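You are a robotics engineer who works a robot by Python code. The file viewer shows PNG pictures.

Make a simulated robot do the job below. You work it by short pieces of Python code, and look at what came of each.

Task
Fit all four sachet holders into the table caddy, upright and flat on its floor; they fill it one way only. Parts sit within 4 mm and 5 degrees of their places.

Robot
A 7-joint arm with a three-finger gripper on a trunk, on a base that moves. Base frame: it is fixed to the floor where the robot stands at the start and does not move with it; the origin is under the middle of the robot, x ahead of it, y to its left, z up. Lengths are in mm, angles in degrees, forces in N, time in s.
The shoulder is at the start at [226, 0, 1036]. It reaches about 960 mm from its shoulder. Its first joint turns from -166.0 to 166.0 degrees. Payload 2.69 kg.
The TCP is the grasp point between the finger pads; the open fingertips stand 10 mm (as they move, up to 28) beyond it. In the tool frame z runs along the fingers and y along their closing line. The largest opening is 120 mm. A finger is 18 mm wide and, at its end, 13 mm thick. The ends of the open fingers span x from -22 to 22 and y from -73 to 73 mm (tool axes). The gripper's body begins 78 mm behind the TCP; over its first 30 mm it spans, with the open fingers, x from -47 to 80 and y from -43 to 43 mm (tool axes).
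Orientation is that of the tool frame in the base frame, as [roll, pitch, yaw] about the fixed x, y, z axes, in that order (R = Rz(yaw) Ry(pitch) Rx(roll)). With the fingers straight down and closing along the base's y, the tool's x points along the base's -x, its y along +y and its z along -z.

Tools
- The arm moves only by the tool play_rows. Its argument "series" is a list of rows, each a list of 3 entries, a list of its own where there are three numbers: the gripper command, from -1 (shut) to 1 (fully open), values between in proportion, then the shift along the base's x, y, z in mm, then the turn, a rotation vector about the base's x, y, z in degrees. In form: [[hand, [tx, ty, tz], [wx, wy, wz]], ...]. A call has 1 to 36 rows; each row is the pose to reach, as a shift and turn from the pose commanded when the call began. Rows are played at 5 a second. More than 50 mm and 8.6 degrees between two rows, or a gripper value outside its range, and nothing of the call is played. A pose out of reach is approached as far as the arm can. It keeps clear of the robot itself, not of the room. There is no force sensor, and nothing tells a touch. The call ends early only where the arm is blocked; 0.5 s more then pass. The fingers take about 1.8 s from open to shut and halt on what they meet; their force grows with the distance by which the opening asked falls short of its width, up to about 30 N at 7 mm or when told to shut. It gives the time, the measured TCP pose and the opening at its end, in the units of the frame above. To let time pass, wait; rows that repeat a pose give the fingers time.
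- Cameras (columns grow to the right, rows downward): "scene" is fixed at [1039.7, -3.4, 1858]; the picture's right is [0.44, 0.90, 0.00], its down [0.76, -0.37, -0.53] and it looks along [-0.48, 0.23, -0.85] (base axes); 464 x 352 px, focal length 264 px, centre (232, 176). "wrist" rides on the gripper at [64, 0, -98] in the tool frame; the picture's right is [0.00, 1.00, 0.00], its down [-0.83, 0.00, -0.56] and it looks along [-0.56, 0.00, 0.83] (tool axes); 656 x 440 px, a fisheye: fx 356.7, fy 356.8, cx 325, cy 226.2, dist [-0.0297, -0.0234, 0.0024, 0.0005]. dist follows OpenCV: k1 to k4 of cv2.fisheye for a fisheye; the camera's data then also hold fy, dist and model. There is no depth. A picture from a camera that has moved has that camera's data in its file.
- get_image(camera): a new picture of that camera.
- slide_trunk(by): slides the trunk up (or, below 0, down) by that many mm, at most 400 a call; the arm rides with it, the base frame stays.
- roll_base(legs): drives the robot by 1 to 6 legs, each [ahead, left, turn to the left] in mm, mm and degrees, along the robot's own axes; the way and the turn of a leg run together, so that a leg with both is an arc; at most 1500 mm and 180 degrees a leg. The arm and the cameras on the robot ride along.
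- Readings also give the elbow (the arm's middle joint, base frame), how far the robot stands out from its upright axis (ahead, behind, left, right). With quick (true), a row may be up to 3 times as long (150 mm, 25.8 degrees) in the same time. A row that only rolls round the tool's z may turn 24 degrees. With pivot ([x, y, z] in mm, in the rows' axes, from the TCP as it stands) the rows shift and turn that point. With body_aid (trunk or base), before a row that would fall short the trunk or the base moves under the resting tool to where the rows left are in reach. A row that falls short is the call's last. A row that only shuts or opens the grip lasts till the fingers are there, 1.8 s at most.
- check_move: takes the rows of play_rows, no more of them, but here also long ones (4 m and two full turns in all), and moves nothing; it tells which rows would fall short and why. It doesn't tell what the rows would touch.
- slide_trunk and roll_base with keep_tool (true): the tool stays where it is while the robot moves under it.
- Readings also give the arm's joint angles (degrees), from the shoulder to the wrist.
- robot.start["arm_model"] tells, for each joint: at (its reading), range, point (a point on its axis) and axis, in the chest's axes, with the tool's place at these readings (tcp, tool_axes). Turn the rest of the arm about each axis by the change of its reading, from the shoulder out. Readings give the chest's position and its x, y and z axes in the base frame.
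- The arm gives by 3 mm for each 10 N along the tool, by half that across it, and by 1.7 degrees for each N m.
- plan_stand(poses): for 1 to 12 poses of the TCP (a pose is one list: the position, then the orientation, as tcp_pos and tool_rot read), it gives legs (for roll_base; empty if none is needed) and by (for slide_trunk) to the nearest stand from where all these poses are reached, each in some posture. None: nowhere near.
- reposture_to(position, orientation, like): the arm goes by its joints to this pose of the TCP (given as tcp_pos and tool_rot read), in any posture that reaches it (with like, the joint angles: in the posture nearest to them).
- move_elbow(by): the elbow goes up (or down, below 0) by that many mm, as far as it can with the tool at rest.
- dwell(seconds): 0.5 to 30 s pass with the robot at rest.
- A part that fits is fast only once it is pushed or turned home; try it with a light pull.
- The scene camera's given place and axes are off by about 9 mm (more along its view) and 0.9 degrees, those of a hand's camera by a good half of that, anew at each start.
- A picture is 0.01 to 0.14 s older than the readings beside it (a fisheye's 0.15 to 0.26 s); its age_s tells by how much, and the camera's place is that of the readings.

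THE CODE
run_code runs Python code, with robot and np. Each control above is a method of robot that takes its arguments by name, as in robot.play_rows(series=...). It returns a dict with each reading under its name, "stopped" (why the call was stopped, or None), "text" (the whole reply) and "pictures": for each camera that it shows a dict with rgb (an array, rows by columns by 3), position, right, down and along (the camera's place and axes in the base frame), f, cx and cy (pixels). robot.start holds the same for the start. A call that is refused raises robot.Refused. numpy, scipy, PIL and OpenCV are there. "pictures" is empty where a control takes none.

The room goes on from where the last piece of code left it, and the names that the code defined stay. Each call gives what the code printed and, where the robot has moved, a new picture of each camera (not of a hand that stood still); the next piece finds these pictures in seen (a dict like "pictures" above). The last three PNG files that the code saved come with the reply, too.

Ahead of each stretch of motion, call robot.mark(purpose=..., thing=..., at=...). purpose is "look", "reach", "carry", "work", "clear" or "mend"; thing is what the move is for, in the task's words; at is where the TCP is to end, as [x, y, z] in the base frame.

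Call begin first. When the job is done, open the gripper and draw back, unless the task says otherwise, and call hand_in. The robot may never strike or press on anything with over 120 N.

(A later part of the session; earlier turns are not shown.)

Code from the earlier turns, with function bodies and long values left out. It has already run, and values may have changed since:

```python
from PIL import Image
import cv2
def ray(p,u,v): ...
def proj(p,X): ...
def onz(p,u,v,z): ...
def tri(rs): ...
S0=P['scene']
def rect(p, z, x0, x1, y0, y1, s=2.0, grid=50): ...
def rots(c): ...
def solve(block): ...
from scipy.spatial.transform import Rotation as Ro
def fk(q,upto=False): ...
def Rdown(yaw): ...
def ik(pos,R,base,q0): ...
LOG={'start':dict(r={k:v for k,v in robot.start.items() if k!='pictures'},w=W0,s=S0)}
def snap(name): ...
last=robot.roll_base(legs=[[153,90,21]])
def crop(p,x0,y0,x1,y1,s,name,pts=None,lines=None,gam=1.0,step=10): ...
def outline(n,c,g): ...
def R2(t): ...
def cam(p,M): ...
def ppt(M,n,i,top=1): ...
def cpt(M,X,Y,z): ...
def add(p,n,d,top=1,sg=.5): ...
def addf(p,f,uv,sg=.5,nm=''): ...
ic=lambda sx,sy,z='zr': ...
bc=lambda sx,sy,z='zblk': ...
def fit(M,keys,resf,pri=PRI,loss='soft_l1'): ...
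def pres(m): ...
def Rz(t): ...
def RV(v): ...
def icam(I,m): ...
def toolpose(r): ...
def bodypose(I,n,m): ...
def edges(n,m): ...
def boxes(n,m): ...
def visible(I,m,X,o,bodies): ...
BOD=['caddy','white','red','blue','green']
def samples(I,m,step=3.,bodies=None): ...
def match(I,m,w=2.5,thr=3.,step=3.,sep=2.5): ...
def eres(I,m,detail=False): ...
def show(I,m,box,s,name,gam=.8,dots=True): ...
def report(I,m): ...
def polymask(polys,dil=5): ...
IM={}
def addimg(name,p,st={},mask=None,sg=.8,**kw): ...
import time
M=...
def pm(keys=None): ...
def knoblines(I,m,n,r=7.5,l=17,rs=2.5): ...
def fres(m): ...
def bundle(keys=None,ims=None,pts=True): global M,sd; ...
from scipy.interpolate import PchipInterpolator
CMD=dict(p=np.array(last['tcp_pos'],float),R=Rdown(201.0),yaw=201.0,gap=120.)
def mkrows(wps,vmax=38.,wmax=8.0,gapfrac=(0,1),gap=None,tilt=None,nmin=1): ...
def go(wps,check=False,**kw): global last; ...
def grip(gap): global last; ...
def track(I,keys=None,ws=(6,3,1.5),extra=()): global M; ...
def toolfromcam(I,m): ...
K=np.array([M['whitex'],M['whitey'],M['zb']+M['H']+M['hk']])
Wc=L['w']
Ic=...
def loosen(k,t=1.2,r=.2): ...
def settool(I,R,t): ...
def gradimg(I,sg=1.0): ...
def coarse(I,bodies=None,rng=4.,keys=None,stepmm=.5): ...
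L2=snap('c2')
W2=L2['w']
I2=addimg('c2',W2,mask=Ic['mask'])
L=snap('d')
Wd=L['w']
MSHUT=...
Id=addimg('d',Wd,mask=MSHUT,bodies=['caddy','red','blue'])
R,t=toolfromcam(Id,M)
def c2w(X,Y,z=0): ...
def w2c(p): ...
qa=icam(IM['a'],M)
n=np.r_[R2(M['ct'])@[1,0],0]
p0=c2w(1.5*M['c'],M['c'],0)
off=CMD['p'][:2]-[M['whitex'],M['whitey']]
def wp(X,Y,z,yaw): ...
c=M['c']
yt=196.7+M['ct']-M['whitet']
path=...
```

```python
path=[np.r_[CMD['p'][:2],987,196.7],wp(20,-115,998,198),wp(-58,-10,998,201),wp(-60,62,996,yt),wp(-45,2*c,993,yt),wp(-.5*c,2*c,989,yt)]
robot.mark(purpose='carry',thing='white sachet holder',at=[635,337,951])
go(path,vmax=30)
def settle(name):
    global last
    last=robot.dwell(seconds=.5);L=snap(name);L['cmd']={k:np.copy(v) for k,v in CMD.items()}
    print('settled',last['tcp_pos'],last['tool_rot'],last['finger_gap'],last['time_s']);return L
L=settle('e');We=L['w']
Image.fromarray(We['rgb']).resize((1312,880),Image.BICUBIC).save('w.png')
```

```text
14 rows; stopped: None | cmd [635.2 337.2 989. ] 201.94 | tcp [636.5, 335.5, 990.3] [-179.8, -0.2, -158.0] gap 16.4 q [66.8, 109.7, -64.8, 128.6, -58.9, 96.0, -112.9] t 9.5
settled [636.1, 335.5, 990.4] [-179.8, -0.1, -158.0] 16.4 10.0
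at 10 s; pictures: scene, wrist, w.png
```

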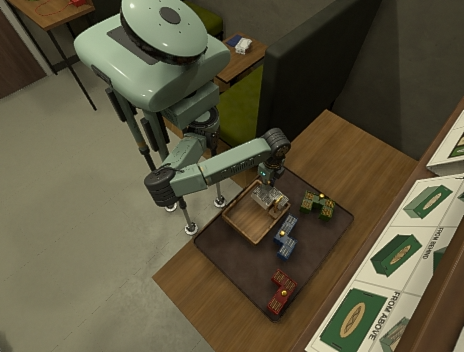

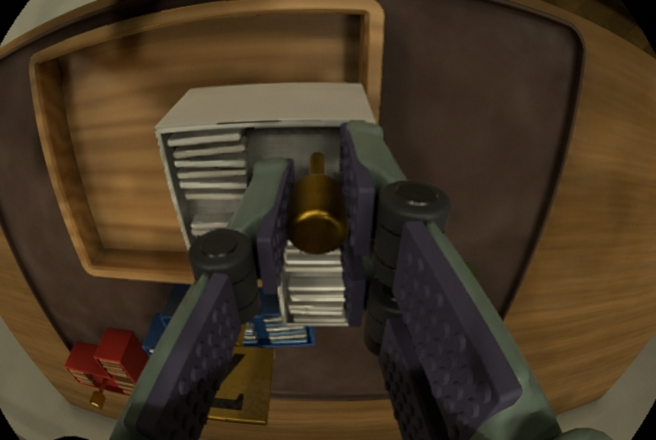

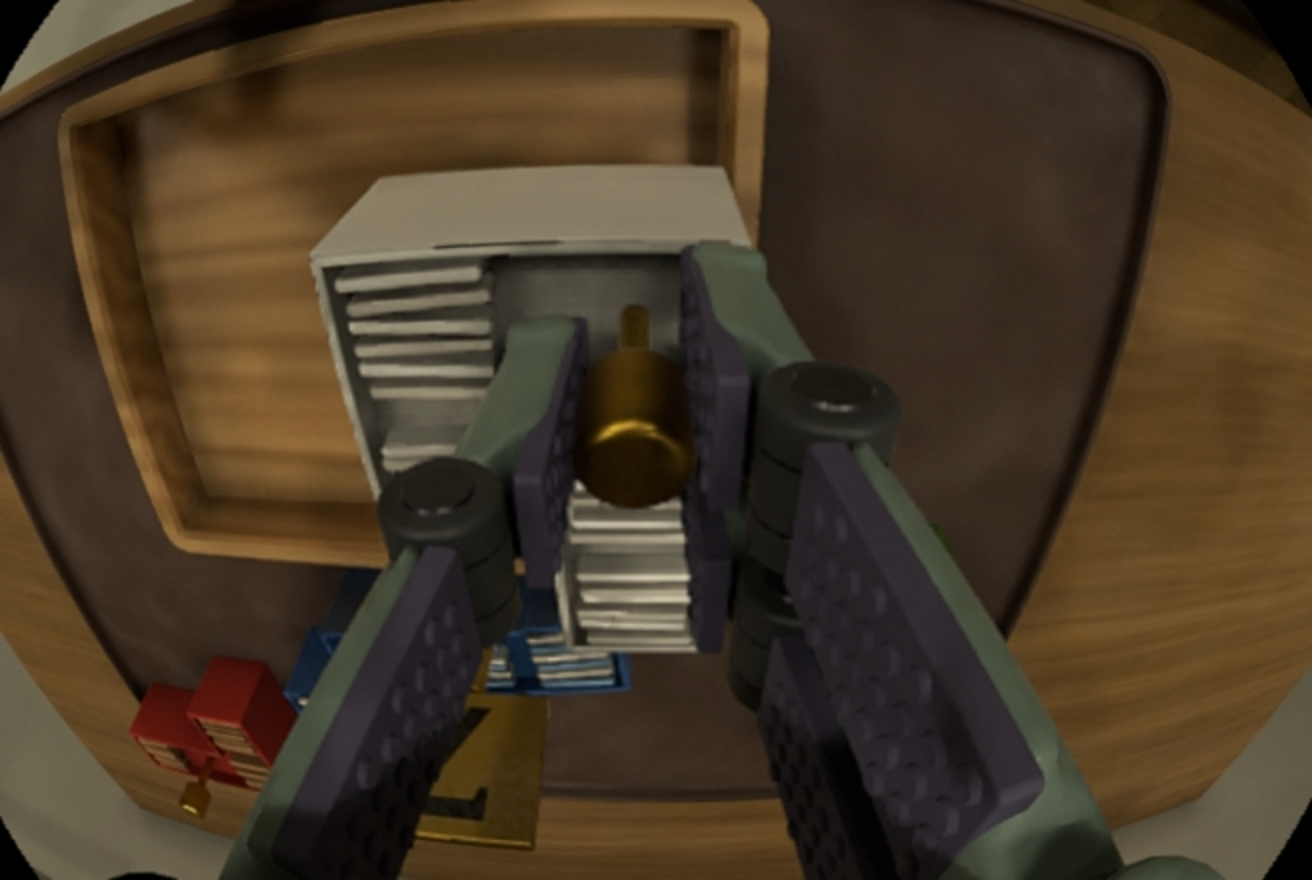

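```python
def held(I,n,init):
    k=n+'_'+I['name'];I['st'][n]='_'+I['name']
    for a,v in zip('xyztab',init): M[k+a]=v
    return [k+a for a in 'xyztab']
def pose6(R,t):
    # R = RV([a,b,0]) Rz(t)
    z=R[:,2];ax=np.cross([0,0,1],z);s=np.linalg.norm(ax);rv=np.degrees(ax/max(s,1e-12)*np.arcsin(s))
    Q=RV(rv).T@R;return [*t,np.degrees(np.arctan2(Q[1,0],Q[0,0])),rv[0],rv[1]]
def fitpts(I,n,keys,pts):
    global M
    def rf(m):
        R,t=bodypose(I,n,m);o=outline(n,m['c'],m['g'])
        return np.concatenate([proj(icam(I,m),R@np.r_[o['ABCDEFGH'.index(ch)],m['H']*top]+t)[0]-uv for ch,top,uv in pts])
    M,_,s=fit(M,keys,rf,pri={});print('pt res',s.fun.round(1))
def relrep(I,n,cell):
    R,t=bodypose(I,n,M);Rc=Rz(M['ct']);o=outline(n,M['c'],M['g'])
    tl=Rc.T@(t-[M['cx'],M['cy'],0]);p=pose6(Rc.T@R,tl)
    print(n,'in caddy: knob-cell bottom',tl.round(2),'target',np.round(np.array(cell)*M['c'],2),'yaw %.2f tiltX %.2f tiltY %.2f'%tuple(p[3:]))
    print(' bottom corners',[(Rc.T@(R@np.r_[q,0]+t-[M['cx'],M['cy'],0])).round(1).tolist() for q in o])
Ie=addimg('e',We,mask=MSHUT);loosen('e',1.,.2)
settool(Ie,Rdown(CMD['yaw']+.3),CMD['p']+[0,2.6,.9])
hk_=held(Ie,'white',[*c2w(-.5*c-3,2*c,913),M['ct'],0,0])
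Ie['bodies']=['caddy','red','blue'];print(coarse(Ie,rng=3));track(Ie,ws=(2.5,2,1.5))
fitpts(Ie,'white',hk_,[('A',0,(361.7,83.3)),('B',0,(189.5,89.5)),('B',1,(155.3,127.5)),('E',1,(285.5,324.5))])
Ie['bodies']=BOD;track(Ie,ws=(2,1.5),extra=hk_)
R,t=toolfromcam(Ie,M);print(t.round(1),Ro.from_matrix(R).as_euler('xyz',degrees=True).round(2))
relrep(Ie,'white',(-.5,2));report(Ie,M)
show(Ie,M,(20,0,400,410),3,'c1.png')
```

```text
(np.float64(3.3514710464588995), array([ 2. ,  1.5, -3. ]))
pt res [ 0.1 -0.5  0.1  0.2  0.1  0.2 -0.3  0.1]
[633.4 338.8 992.3] [-1.7978e+02 -1.6000e-01 -1.5773e+02]
white in caddy: knob-cell bottom [-29.21  79.52 916.62] target [-20.17  80.66] yaw 0.59 tiltX -1.14 tiltY 7.11
 bottom corners [[-48.6, 98.6, 918.7], [-47.6, 19.8, 920.1], [30.6, 20.5, 910.3], [30.2, 60.8, 909.6], [70.2, 61.2, 904.6], [69.7, 99.7, 903.9]]
e caddy ri0:0.4(68) ri1:0.6(34) ri2:-0.5(20) ri3:-0.1(90) ro0:-0.5(67) ro1:-0.4(32) ro2:-0.1(30) ro3:-0.2(62) fl0:0.2(59) fl1:0.1(28) fl2:0.8(18) fl3:0.3(93)
e white t0:0.2(58) t1:0.2(30) t3:1.3(5) t4:-0.4(10) b0:-0.0(55) v0:-0.8(7) v1:-0.6(15)
e red t0:0.6(3) t1:0.7(7) t2:-1.2(1) t3:-0.1(7) t4:0.8(3) t5:-0.1(8) b0:0.3(4) b1:-0.5(6) b3:-0.8(7) v1:-0.2(8) v2:-0.6(8) v4:-0.3(6)
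e blue t0:0.2(9) t6:0.3(4) t7:0.8(3) v1:-0.1(2) v3:-0.7(6) v7:-1.1(1)
at 10 s; pictures: c1.png
```

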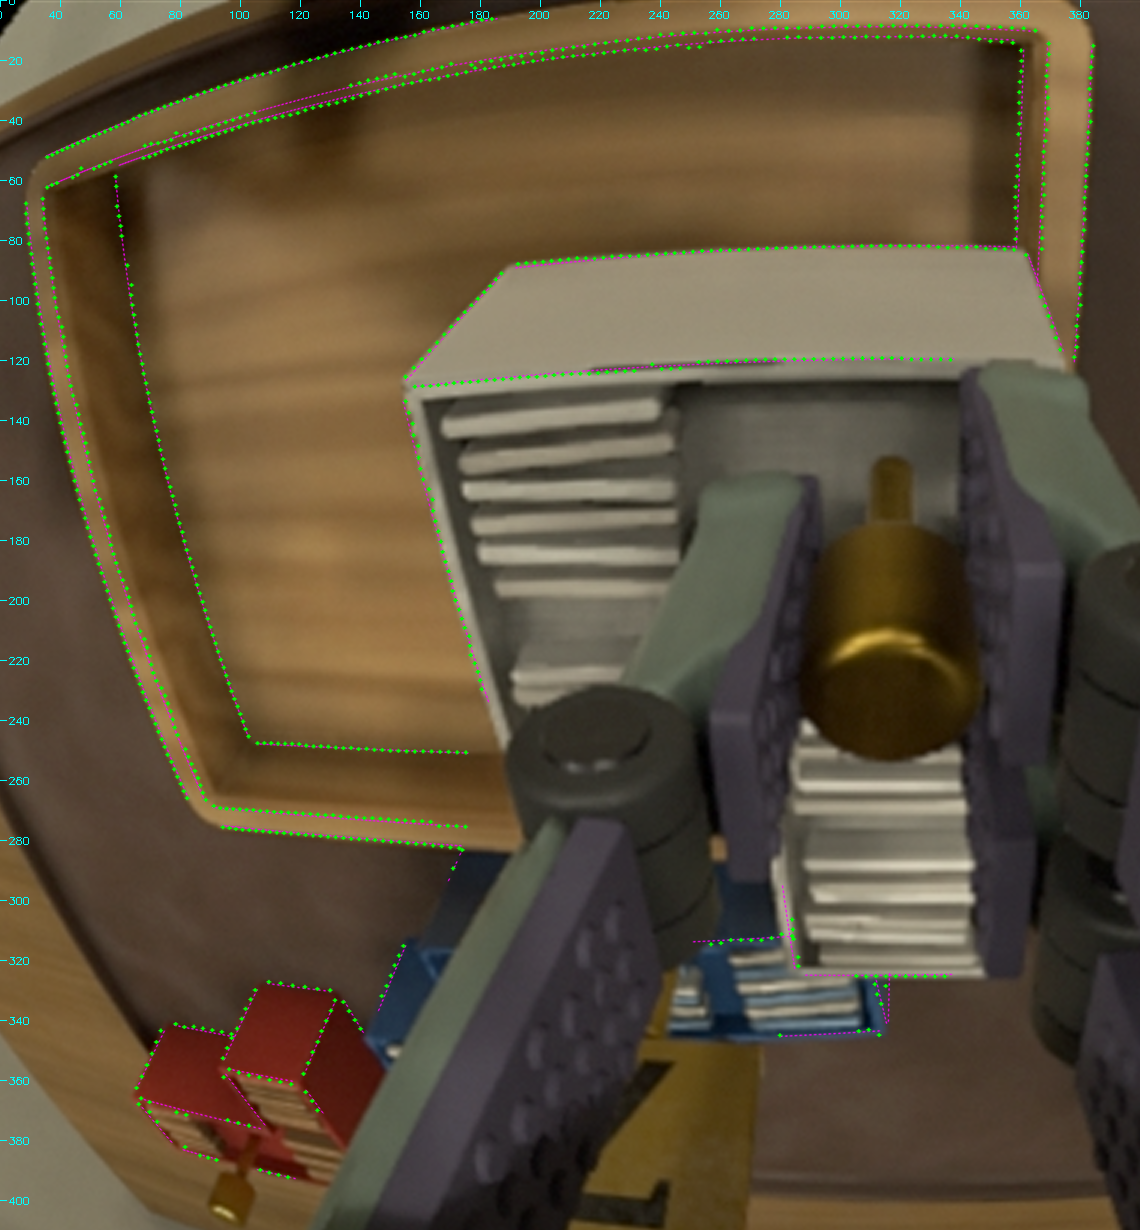

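```python
def split(R,yaw0):
    p=pose6(R@Rdown(0).T,np.zeros(3));yaw=yaw0+((p[3]-yaw0+180)%360-180);return yaw,np.array([p[4],p[5],0.])
def align(I,n,X,Y,z,dyaw=0.,dtilt=(0,0)):
    """commanded pose that puts the held holder level at caddy X,Y with its base at z"""
    Rp,tp=bodypose(I,n,M);Rt,tt=toolfromcam(I,M)
    Rd=Rz(M['ct'])@RV([dtilt[0],dtilt[1],0])@Rz(dyaw+ROT[n]);td=c2w(X,Y,z)
    dR=Rd@Rp.T;tn=dR@(tt-tp)+td
    C=LOG[I['name']]['cmd'];yaw,tilt=split(dR@C['R'],float(C['yaw']))
    return C['p']+tn-tt,yaw,tilt
ROT=dict(white=0,red=0,blue=0,green=90)
p,yaw,tilt=align(Ie,'white',-.5*c-.5,2*c,908);print(p,yaw,tilt)
go([np.r_[p,yaw]],tilt=tilt,nmin=4)
L=settle('f');Wf=L['w']
def newheld(name,prev,n,mask=MSHUT,rng=2.5):
    """fit camera and held holder in a new picture, starting from the previous one and the commanded motion"""
    L=LOG[name];I0=IM[prev];C0=LOG[prev]['cmd'];C1=L['cmd']
    st={k:v for k,v in I0['st'].items()};I=addimg(name,L['w'],st=st,mask=mask);loosen(name,1.,.2)
    R0,t0=toolfromcam(I0,M);Rp,tp=bodypose(I0,n,M)
    R1=C1['R']@C0['R'].T@R0;t1=t0+C1['p']-C0['p'];settool(I,R1,t1)
    keys=held(I,n,pose6(R1@R0.T@Rp,R1@R0.T@(tp-t0)+t1))
    I['bodies']=[b for b in BOD if b!=n];coarse(I,rng=rng);track(I,ws=(2.5,1.5))
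    R1,t1=toolfromcam(I,M);held(I,n,pose6(R1@R0.T@Rp,R1@R0.T@(tp-t0)+t1))
    I['bodies']=BOD;return I,keys
def inhand(I,n):
    R,t=toolfromcam(I,M);Rp,tp=bodypose(I,n,M)
    print('tool',t.round(1),Ro.from_matrix(R).as_euler('xyz',degrees=True).round(2),'knob top in tool',(R.T@(tp+Rp@[0,0,M['H']+M['hk']]-t)).round(2),'axis',np.degrees(R.T@Rp[:,2])[:2].round(2))
If,kf=newheld('f','e','white')
show(If,M,(20,0,400,410),3,'c1.png',dots=False)
```

```text
[634.48289602 336.52246942 980.73993272] 201.34664183008982 [ 3.63791129 -6.20843201  0.        ]
4 rows; stopped: None | cmd [634.5 336.5 980.7] 201.35 | tcp [634.7, 336.5, 981.0] [178.9, 6.9, -158.5] gap 16.4 q [70.0, 108.1, -62.8, 134.4, -64.2, 91.9, -110.5] t 11.3
settled [634.7, 336.1, 981.2] [178.9, 6.9, -158.5] 16.4 11.8
at 12 s; pictures: scene, wrist, c1.png
```

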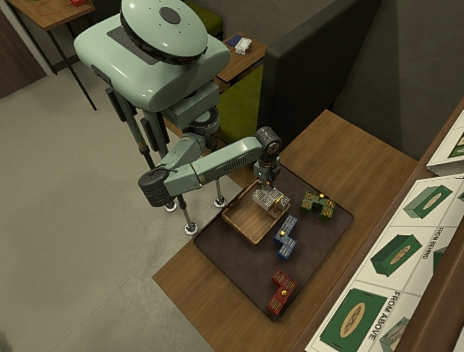

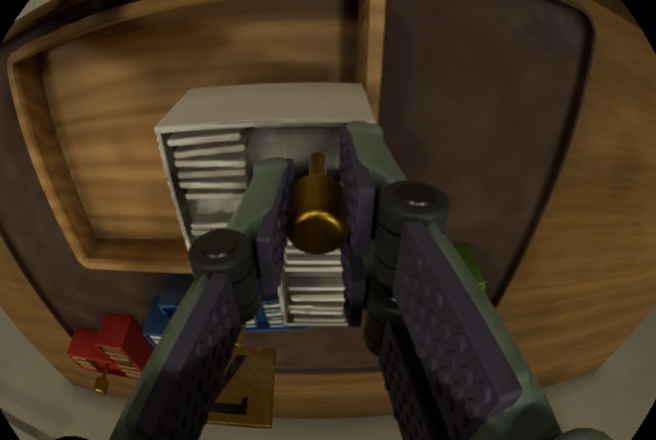

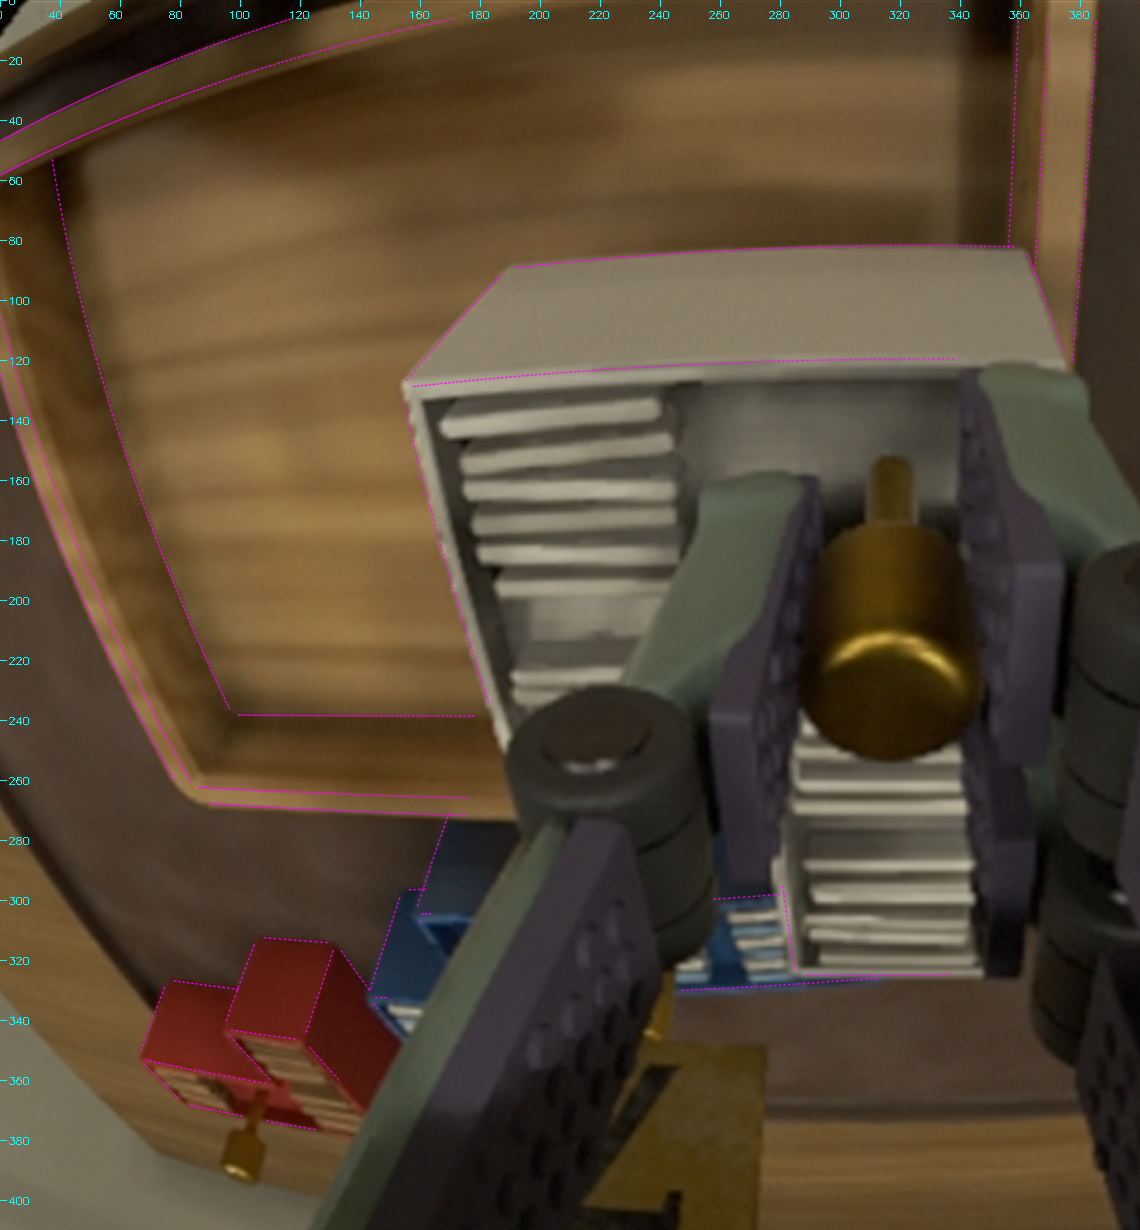

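```python
track(If,ws=(2,1.5),extra=kf)
Id['bodies']=['caddy','red','blue','green']
t0=time.time()
for k in 'abcdef': match(IM[k],M,1.5)
bundle();print(time.time()-t0)
pm()
for k in 'abcdef': print(k,[round(M[k+'_%s%d'%(a,i)],2) for a in 'tr' for i in range(3)])
for I in (Ie,If): inhand(I,'white');relrep(I,'white',(-.5,2))
report(If,M)
```

```text
21.80376172065735
c 40.31 +- 0.14 | g 0.99 +- 0.04 | zb 863.19 +- 0.95 | H 42.9 +- 0.19 | hk 34.07 +- 1.89 | cx 684.12 +- 0.48 | cy 272.32 +- 0.49 | ct 21.81 +- 0.13 | m 0.37 +- 0.1 | zr 900.21 +- 0.83 | zf 873.83 +- 0.91 | zblk 899.42 +- 0.84 | gb 0.72 +- 0.06 | whitex 788.29 +- 0.67 | whitey 152.55 +- 0.46 | whitet 16.54 +- 0.13 | redx 996.51 +- 1.29 | redy 204.7 +- 0.78 | redt 24.63 +- 0.15 | bluex 821.54 +- 0.79 | bluey 301.73 +- 0.64 | bluet 29.58 +- 0.14 | greenx 755.94 +- 0.92 | greeny 520.2 +- 1.29 | greent -48.97 +- 0.21 | wt0 2.34 +- 0.26 | wr0 -0.05 +- 0.07 | wt1 -1.34 +- 0.17 | wr1 0.29 +- 0.09 | wt2 16.58 +- 0.23 | wr2 -0.21 +- 0.09 | st0 -0.16 +- 4.03 | sr0 -0.38 +- 0.24 | st1 2.34 +- 4.44 | sr1 -0.2 +- 0.22 | st2 5.46 +- 3.88 | sr2 -0.79 +- 0.2 | bev 1.43 +- 0.06 | wt 8.84 +- 0.06 | gbot 0.02 +- 0.07 | 
a [np.float64(0.31), np.float64(-0.37), np.float64(-0.17), np.float64(0.1), np.float64(0.0), np.float64(-0.02)]
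b [np.float64(0.65), np.float64(2.05), np.float64(-0.98), np.float64(0.17), np.float64(0.03), np.float64(0.13)]
c [np.float64(0.26), np.float64(1.0), np.float64(5.67), np.float64(0.19), np.float64(-0.11), np.float64(0.21)]
d [np.float64(-0.01), np.float64(0.76), np.float64(-0.35), np.float64(0.19), np.float64(-0.06), np.float64(0.21)]
e [np.float64(-0.99), np.float64(1.5), np.float64(0.62), np.float64(0.01), np.float64(0.06), np.float64(0.02)]
f [np.float64(-1.03), np.float64(0.46), np.float64(0.92), np.float64(0.16), np.float64(0.03), np.float64(0.13)]
tool [634.5 338.5 991.2] [-1.7989e+02 -5.0000e-02 -1.5777e+02] knob top in tool [-1.67  1.26 -0.19] axis [-6.93  1.23]
white in caddy: knob-cell bottom [-29.22  79.31 914.98] target [-20.15  80.62] yaw 0.37 tiltX -1.39 tiltY 6.99
 bottom corners [[-48.4, 98.4, 916.9], [-47.8, 19.8, 918.7], [30.3, 20.2, 909.1], [30.0, 60.5, 908.2], [70.0, 60.7, 903.3], [69.7, 99.0, 902.4]]
tool [632.9 337.5 982.3] [ 178.76    6.88 -158.21] knob top in tool [-1.86  0.32 -0.25] axis [-6.92  0.31]
white in caddy: knob-cell bottom [-21.6   81.12 905.82] target [-20.15  80.62] yaw -0.33 tiltX 0.92 tiltY 0.06
 bottom corners [[-40.7, 100.4, 906.2], [-41.1, 21.8, 904.9], [37.5, 21.3, 904.8], [37.8, 61.6, 905.4], [78.1, 61.4, 905.4], [78.3, 99.7, 906.0]]
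f caddy ri0:0.4(67) ri1:0.2(35) ri2:-0.5(20) ri3:-0.4(51) ro0:-0.4(67) ro1:-0.5(34) ro2:0.4(31) ro3:0.2(51) fl0:0.0(56) fl1:-0.1(31) fl2:0.1(18)
f white t0:-0.5(28) t1:0.1(30) t3:-0.4(7) t4:-0.1(9) b0:-0.0(55) v0:-0.2(8) v1:-0.2(15)
f red t0:0.1(5) t1:0.2(6) t2:0.3(3) t3:0.3(8) t4:1.5(4) t5:0.0(9) b0:-0.0(5) b1:-0.1(6) b3:-0.3(7) v1:0.3(9) v2:-0.1(8) v4:0.2(7)
f blue t0:-0.1(6) t1:-0.7(1) t2:-0.4(2) t6:0.5(8) b2:-0.3(2) v1:0.1(9) v3:-0.1(10)
at 12 s; pictures: none, as the robot has not moved
```

```python
def knobl(I,n): 
    R,t=bodypose(I,n,M);q=icam(I,M);z=M['H']+M['hk']
    return [proj(q,np.array([[rr*np.cos(a),rr*np.sin(a),zz] for a in np.linspace(0,2*np.pi,40)])@R.T+t) for rr,zz in [(8.7,z),(8.7,z-16),(2.7,M['H']-6)]]
def showk(I,n,box,s,name,gam=.7):
    S=samples(I,M,1.5);lines=knobl(I,n)
    for d in S.values():
        for uv,tg in zip(d['uv'],d['tg']): lines.append([uv-tg*.35,uv+tg*.35])
    crop(I['p'],*box,s,name,lines=lines,gam=gam,step=20)
showk(Ie,'white',(145,70,390,335),4.4,'c1.png');showk(If,'white',(145,70,390,335),4.4,'c2.png')
```

```text
at 12 s; pictures: c1.png, c2.png
```

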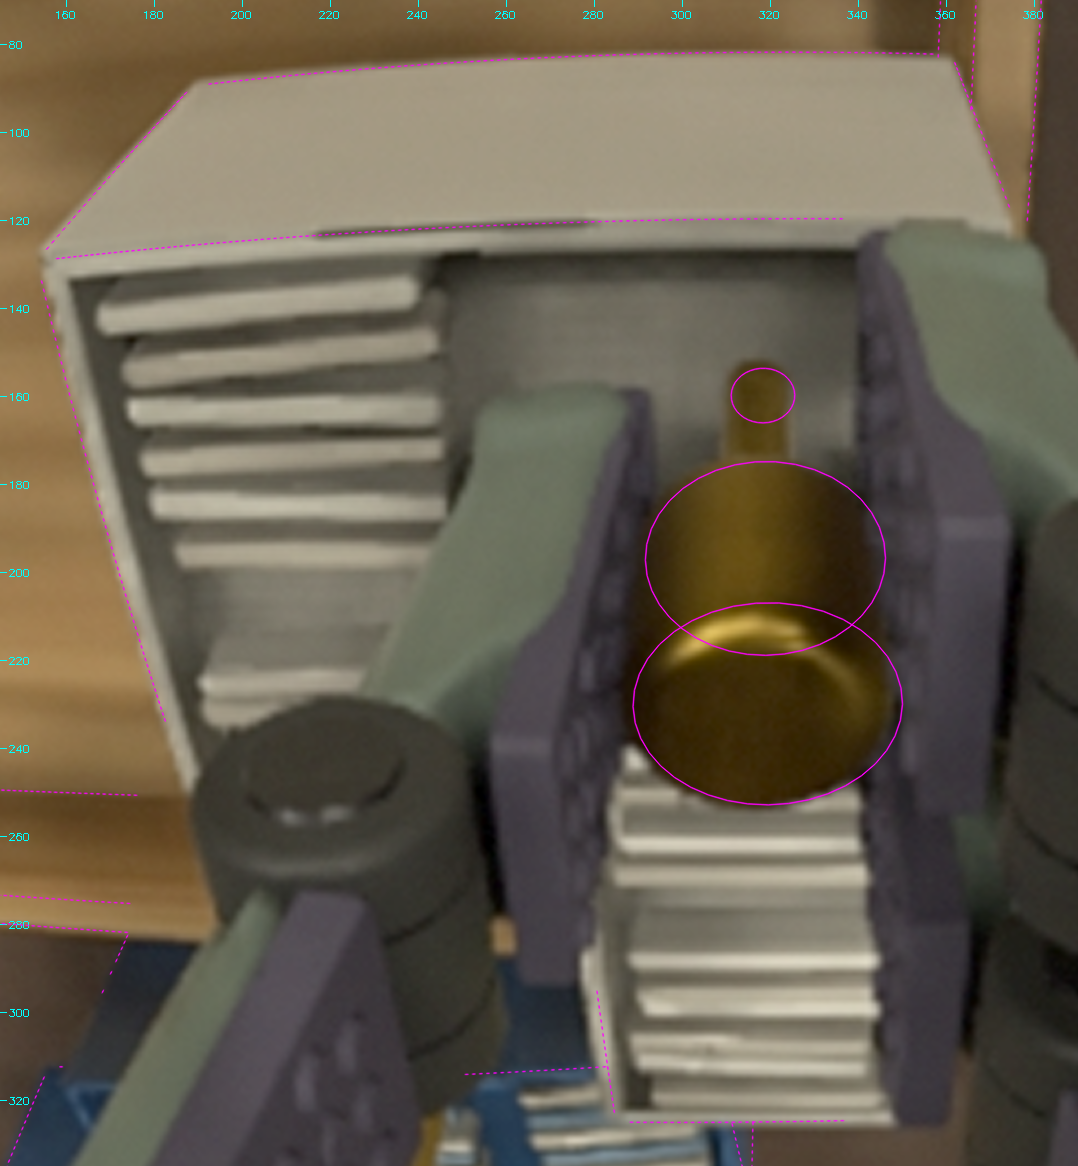

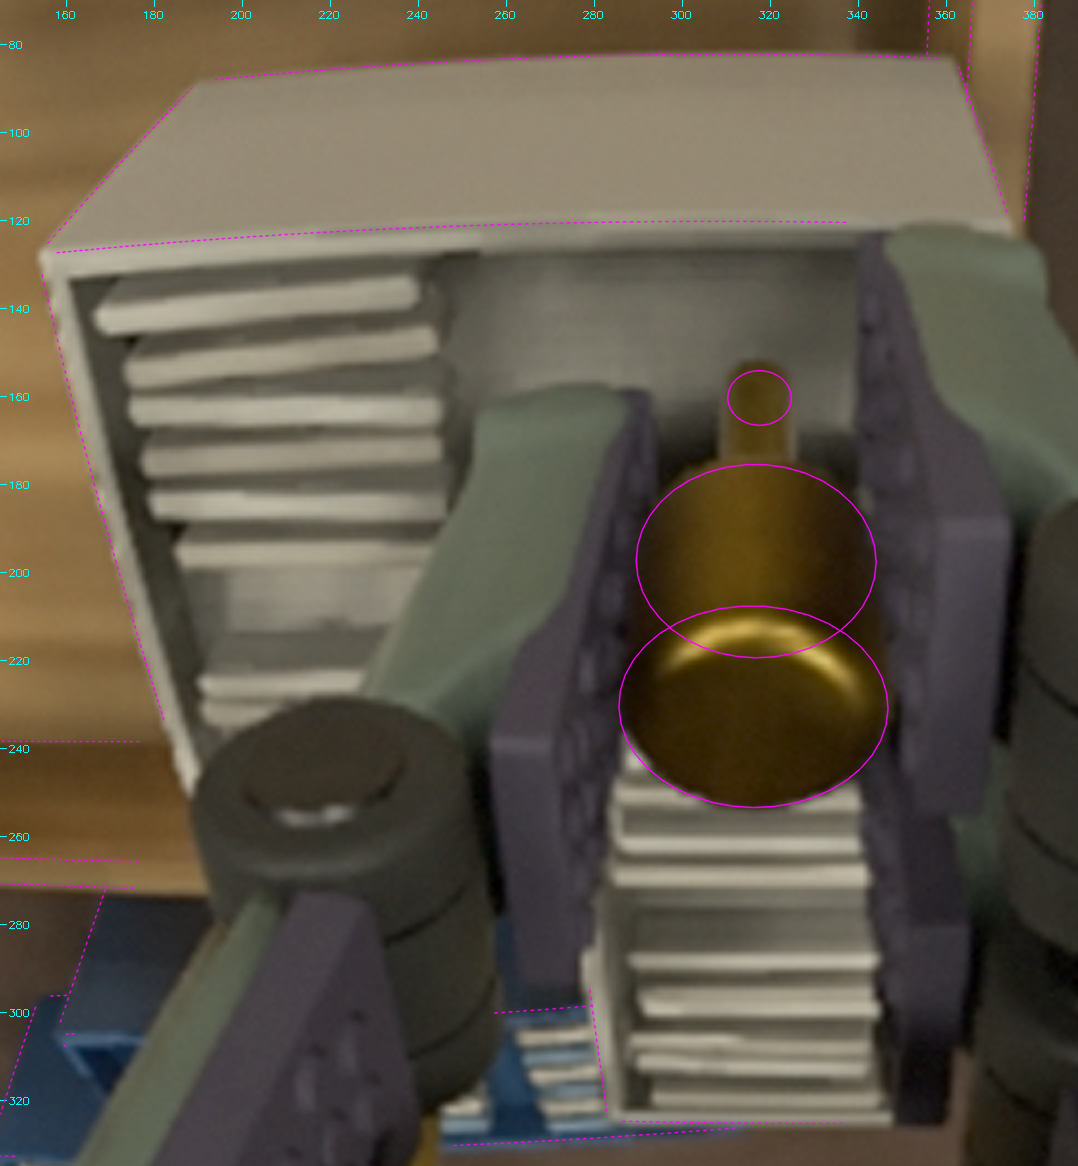

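```python
def mkrows(wps,vmax=38.,wmax=8.0,gapfrac=(0,1),gap=None,nmin=1,each=False):
    tl0=CMD.get('tilt',np.zeros(3))
    Pn=np.array([np.r_[CMD['p'],CMD['yaw'],tl0[:2]]]+[np.r_[w,0,0][:6] for w in wps],float)
    cost=lambda d:np.maximum(np.linalg.norm(d[:,:3],axis=1)/vmax,np.linalg.norm(d[:,3:],axis=1)/wmax)+1e-9
    if each: Q=Pn[1:];n=len(Q)
    else:
        t=np.r_[0,np.cumsum(cost(np.diff(Pn,axis=0))+1e-6)];f=PchipInterpolator(t,Pn,axis=0)
        tt=np.linspace(0,t[-1],400);L=np.r_[0,np.cumsum(cost(np.diff(f(tt),axis=0)))];n=nmin
        while True:
            w=np.ones(n)
            if n>=4: w[0]=.5;w[-1]=.35;w[-2]=.7
            if w.sum()>=L[-1]: break
            n+=1
        Q=f(np.interp(np.cumsum(w)/w.sum()*L[-1],L,tt))
    g1=CMD['gap'] if gap is None else gap;rows=[]
    for i,qq in enumerate(Q):
        a=np.clip(((i+1)/n-gapfrac[0])/(gapfrac[1]-gapfrac[0]),0,1);g=CMD['gap']+(g1-CMD['gap'])*a
        R=RV([qq[4],qq[5],0])@Rdown(qq[3])
        rows.append([float(np.clip(g/60-1,-1,1)),[round(float(x),2) for x in qq[:3]-CMD['p']],[round(float(x),3) for x in np.degrees(Ro.from_matrix(R@CMD['R'].T).as_rotvec())]])
    return rows,dict(p=Q[-1,:3].copy(),R=R,yaw=float(Q[-1,3]),gap=g1,tilt=np.r_[Q[-1,4:],0]),Q
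def al(*a,**k): p,y,t=align(*a,**k);return np.r_[p,y,t[:2]]
c=M['c'];zf=M['zf']
path=[al(If,'white',X,Y,z) for X,Y,z in [(-21.5,80.6,904.5),(-21.5,80.6,901),(-21.4,80.6,896),(-21.2,80.6,889),(-20.8,80.7,882),(-20,80.8,877),(-19.7,80.9,zf+.3)]]
print(np.round(path,2))
go(path,each=True)
L=settle('g')
Ig,kg=newheld('g','f','white');track(Ig,ws=(2,1.5),extra=kg)
inhand(Ig,'white');relrep(Ig,'white',(-.5,2));report(Ig,M)
showk(Ig,'white',(10,0,420,410),2.8,'c1.png')
```

```text
[[634.24 337.18 979.43 201.73   2.84  -6.59]
 [634.24 337.18 975.93 201.73   2.84  -6.59]
 [634.33 337.22 970.93 201.73   2.84  -6.59]
 [634.52 337.29 963.93 201.73   2.84  -6.59]
 [634.85 337.53 956.93 201.73   2.84  -6.59]
 [635.56 337.92 951.93 201.73   2.84  -6.59]
 [635.8  338.13 949.07 201.73   2.84  -6.59]]
7 rows; stopped: None | cmd [635.8 338.1 949.1] 201.73 | tcp [637.2, 338.4, 953.4] [179.7, 7.2, -158.5] gap 16.4 q [69.2, 107.2, -67.2, 136.7, -68.5, 89.8, -109.0] t 13.4
settled [637.4, 338.4, 953.3] [179.8, 7.1, -158.6] 16.4 13.9
tool [632.5 338.6 953.8] [ 179.63    7.36 -157.93] knob top in tool [-2.15  0.15 -0.51] axis [-7.34 -0.13]
white in caddy: knob-cell bottom [-21.19  81.53 877.65] target [-20.15  80.62] yaw -0.35 tiltX 0.50 tiltY 0.01
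 bottom corners [[-40.2, 100.8, 877.8], [-40.7, 22.2, 877.1], [37.9, 21.7, 877.1], [38.2, 62.0, 877.5], [78.5, 61.8, 877.5], [78.7, 100.1, 877.8]]
g caddy ri0:0.6(48) ri1:0.5(44) ri2:-0.5(25) ri3:0.3(69) ro0:-0.8(44) ro1:-0.3(42) ro2:0.2(30) ro3:-1.3(2) fl0:-0.0(63) fl1:0.4(36) fl2:0.3(13) bt1:-0.4(2)
g white t0:0.6(56) t1:0.2(32) t3:-0.2(9) t4:-0.3(16) b0:-0.1(54) v0:-0.5(9) v1:-0.2(16)
g red t0:1.0(2) t1:0.5(6) t2:1.1(3) t3:0.5(7) t4:0.7(5) t5:-0.3(11) b0:0.1(5) b1:0.0(6) b3:-0.1(7) v1:0.4(10) v2:-0.0(5) v4:0.3(7)
g blue t0:0.6(16) t6:0.9(19) t7:0.4(5) b2:-0.2(1) v1:-0.7(9) v3:-0.3(11) v7:0.6(6)
at 14 s; pictures: scene, wrist, c1.png
```

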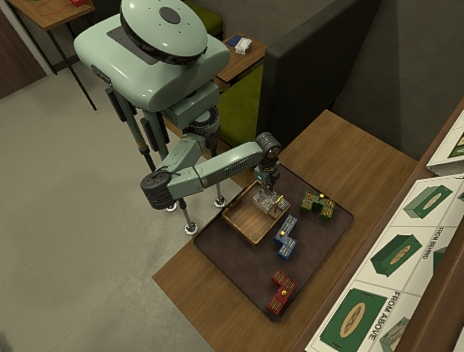

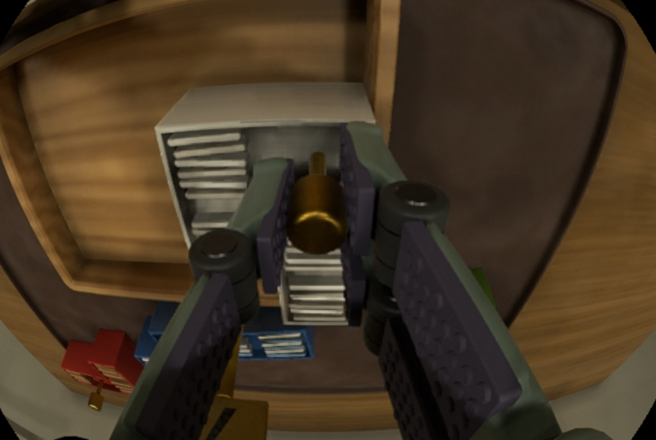

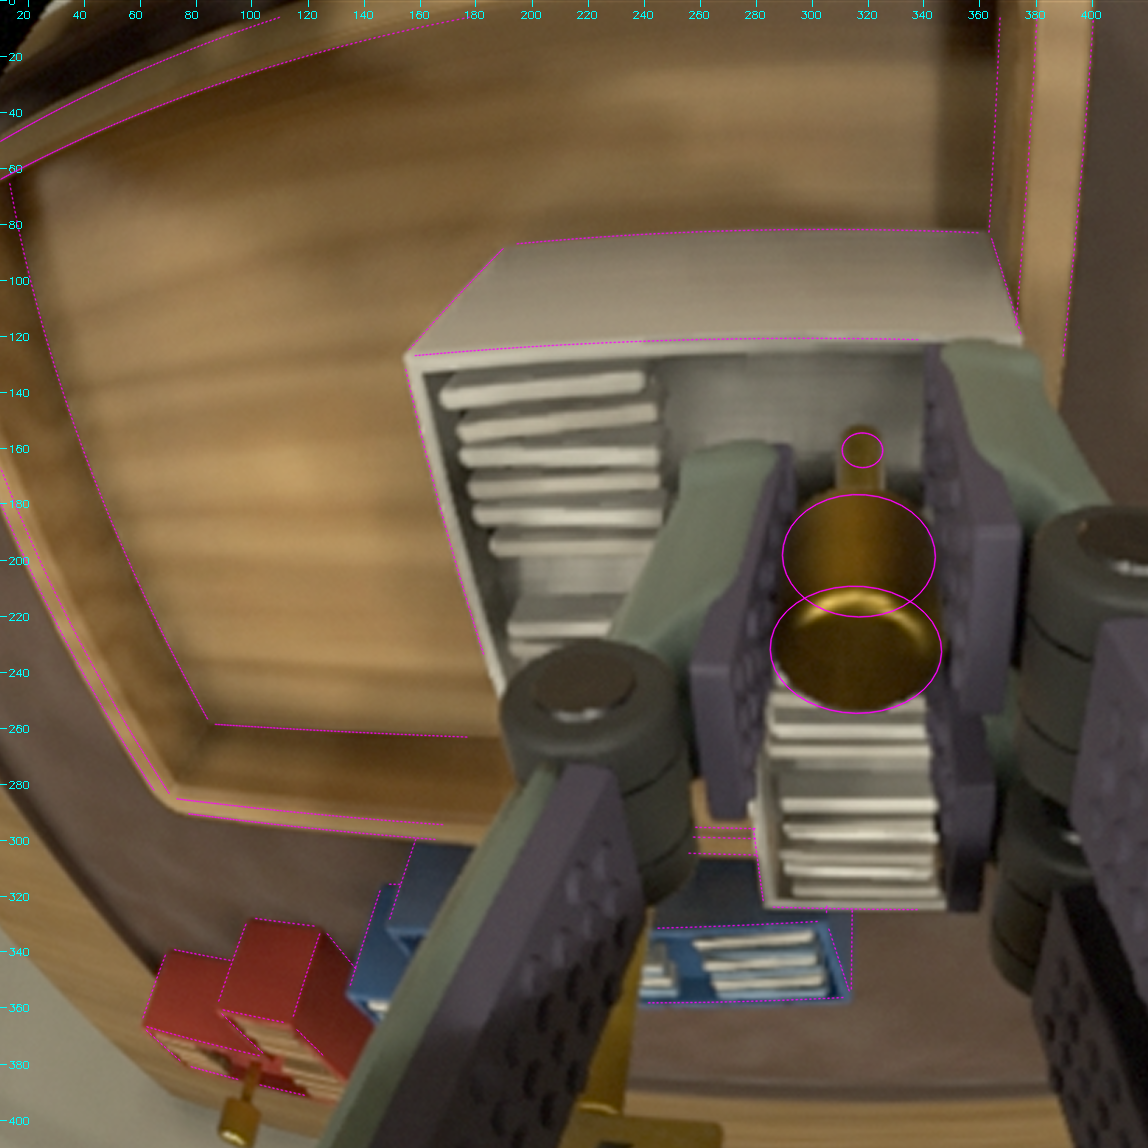

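```python
print(robot.check_move(series=[[-1,[0,0,-3],[0,0,0]],[-1,[0,0,-8],[0,0,0]]])['text'])
print(last['text'])
show(IM['d'],M,(560,100,656,230),8,'c1.png',dots=False)
show(Ig,M,(320,0,420,130),8,'c2.png',dots=False,gam=.6)
show(Ig,M,(0,150,200,310),5,'c3.png',dots=False,gam=.6)
```

```text
every row is in reach
time_s: 13.9
tcp_pos: [637.4, 338.4, 953.3]
tool_rot: [179.8, 7.1, -158.6]
finger_gap: 16.4
joint angles: [69.2, 107.1, -67.2, 136.6, -68.5, 89.8, -109.1]
elbow: [592.4, -33.7, 1154.1]
trunk travel left (down, up): [-613.0, 0.0]
robot x, y, heading: [132.7, 112.0, 21.0]
stands out: [585.0, 306.0, 306.0, 372.0]
chest position: [250.8, 161.3, 1037.0]
chest axes: [[0.9329, 0.36, 0.0003], [-0.36, 0.9329, 0.0001], [-0.0003, -0.0002, 1.0]]
at 14 s; pictures: scene, wrist, c1.png, c2.png, c3.png
```

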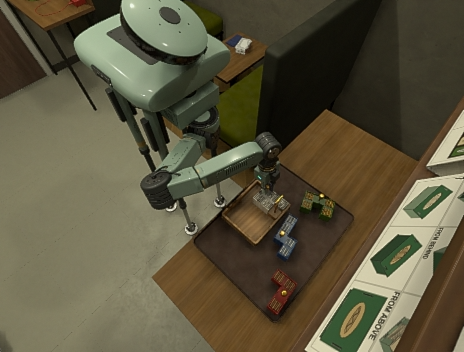

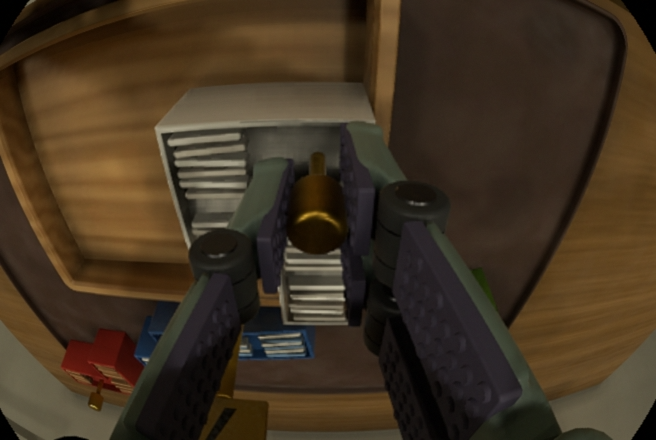

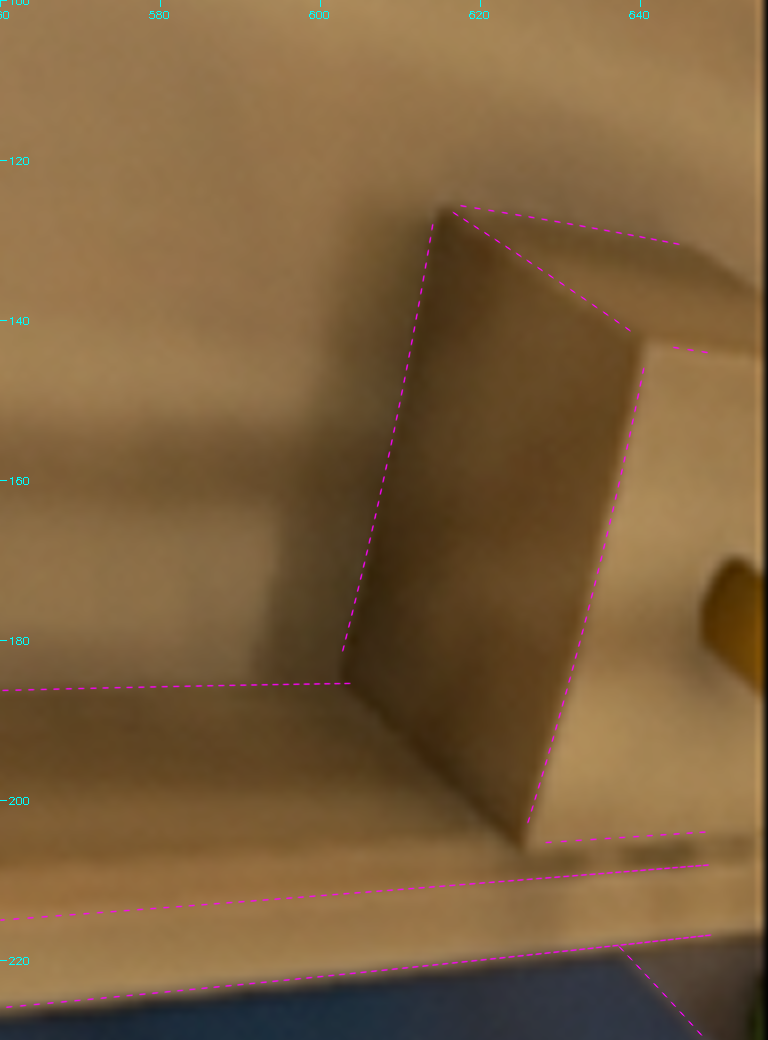

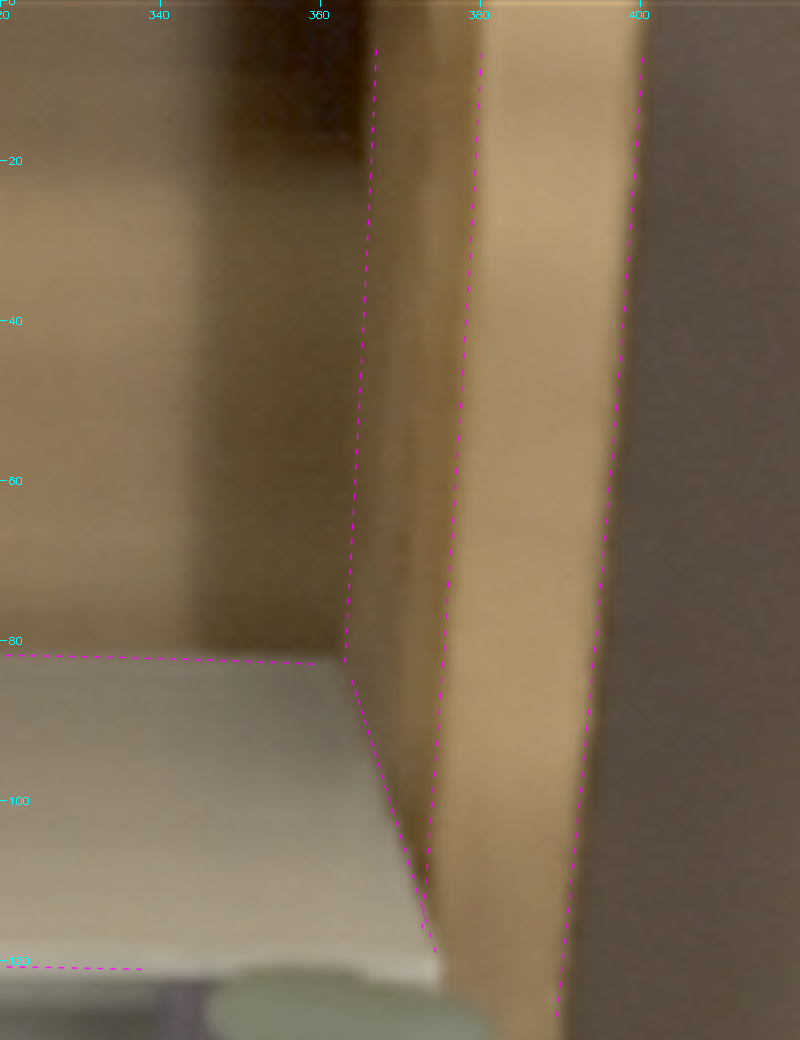

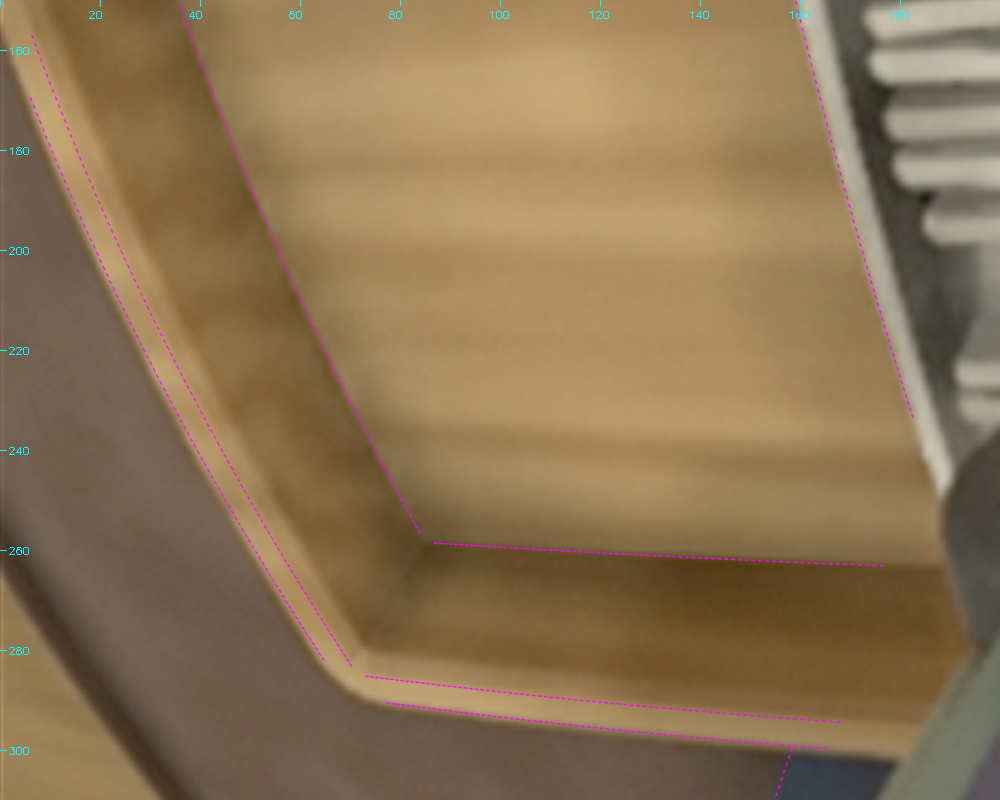

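```python
Msave=dict(M)
for nm in 'efg':
    I=IM[nm]
    for bods in (['caddy'],['red','blue'],BOD):
        I['bodies']=bods;track(I,ws=(2.5,1.5),extra=[k for k in M if k.startswith('white_'+nm)] if 'white' in bods else ())
        R,t=toolfromcam(I,M);print(nm,bods,t.round(1),Ro.from_matrix(R).as_euler('xyz',degrees=True).round(2))
        M=dict(Msave)
    print('   reading',LOG[nm]['r']['tcp_pos'],LOG[nm]['r']['tool_rot'],'cam',toolfromcam(dict(name='zz',p=I['p']),M)[1].round(1),Ro.from_matrix(toolfromcam(dict(name='zz',p=I['p']),M)[0]).as_euler('xyz',degrees=True).round(2),'cmd',LOG[nm]['cmd']['p'].round(1),Ro.from_matrix(LOG[nm]['cmd']['R']).as_euler('xyz',degrees=True).round(2))
def shift(a,b,box):
    x0,y0,x1,y1=box;A=cv2.cvtColor(a,cv2.COLOR_RGB2GRAY).astype(np.float32)[y0:y1,x0:x1];B=cv2.cvtColor(b,cv2.COLOR_RGB2GRAY).astype(np.float32)[y0:y1,x0:x1]
    w=np.eye(2,3,dtype=np.float32);cc,w=cv2.findTransformECC(A,B,w,cv2.MOTION_TRANSLATION,(3,100,1e-6),None,1);return w[:,2].round(2),round(cc,3)
for nm in 'efg': print(nm,shift(S0['rgb'],LOG[nm]['s']['rgb'],(246,230,266,243)),shift(S0['rgb'],LOG[nm]['s']['rgb'],(218,206,234,224)))
crop(LOG['g']['s'],215,150,310,252,10,'c1.png',gam=.7)
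```

```text
e ['caddy'] [634.8 338.  991.8] [ 1.7985e+02 -8.0000e-02 -1.5785e+02]
e ['red', 'blue'] [634.2 338.1 990.9] [-1.7999e+02  1.0000e-01 -1.5769e+02]
e ['caddy', 'white', 'red', 'blue', 'green'] [634.5 338.5 991.2] [-1.7990e+02 -5.0000e-02 -1.5777e+02]
   reading [636.1, 335.5, 990.4] [-179.8, -0.1, -158.0] cam [635.5 337.  990.6] [-179.86    0.   -157.79] cmd [635.2 337.2 989. ] [-180.      0.   -158.06]
f ['caddy'] [633.  337.3 982.6] [ 178.66    6.83 -158.24]
f ['red', 'blue'] [633.9 337.6 981.9] [ 178.55    7.1  -158.4 ]
f ['caddy', 'white', 'red', 'blue', 'green'] [632.8 337.5 982.4] [ 178.74    6.88 -158.21]
   reading [634.7, 336.1, 981.2] [178.9, 6.9, -158.5] cam [634.  336.7 981.3] [ 178.92    6.84 -158.32] cmd [634.5 336.5 980.7] [ 178.87    7.11 -158.72]
g ['caddy'] [632.5 338.6 953.8] [ 179.64    7.38 -157.92]
g ['red', 'blue'] [633.5 339.5 952.5] [ 179.61    7.57 -158.19]
g ['caddy', 'white', 'red', 'blue', 'green'] [632.6 338.6 953.9] [ 179.6     7.34 -157.93]
   reading [637.4, 338.4, 953.3] [179.8, 7.1, -158.6] cam [637.3 338.  952.4] [ 179.78    7.14 -158.17] cmd [635.8 338.1 949.1] [ 179.8     7.18 -158.28]
e (array([-0.06,  0.  ], dtype=float32), 0.99) (array([0.12, 0.05], dtype=float32), 0.801)
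f (array([-0.08, -0.02], dtype=float32), 0.976) (array([-0.13,  0.03], dtype=float32), 0.779)
g (array([-0.06, -0.03], dtype=float32), 0.981) (array([-0.11, -0.02], dtype=float32), 0.773)
at 14 s; pictures: c1.png
```

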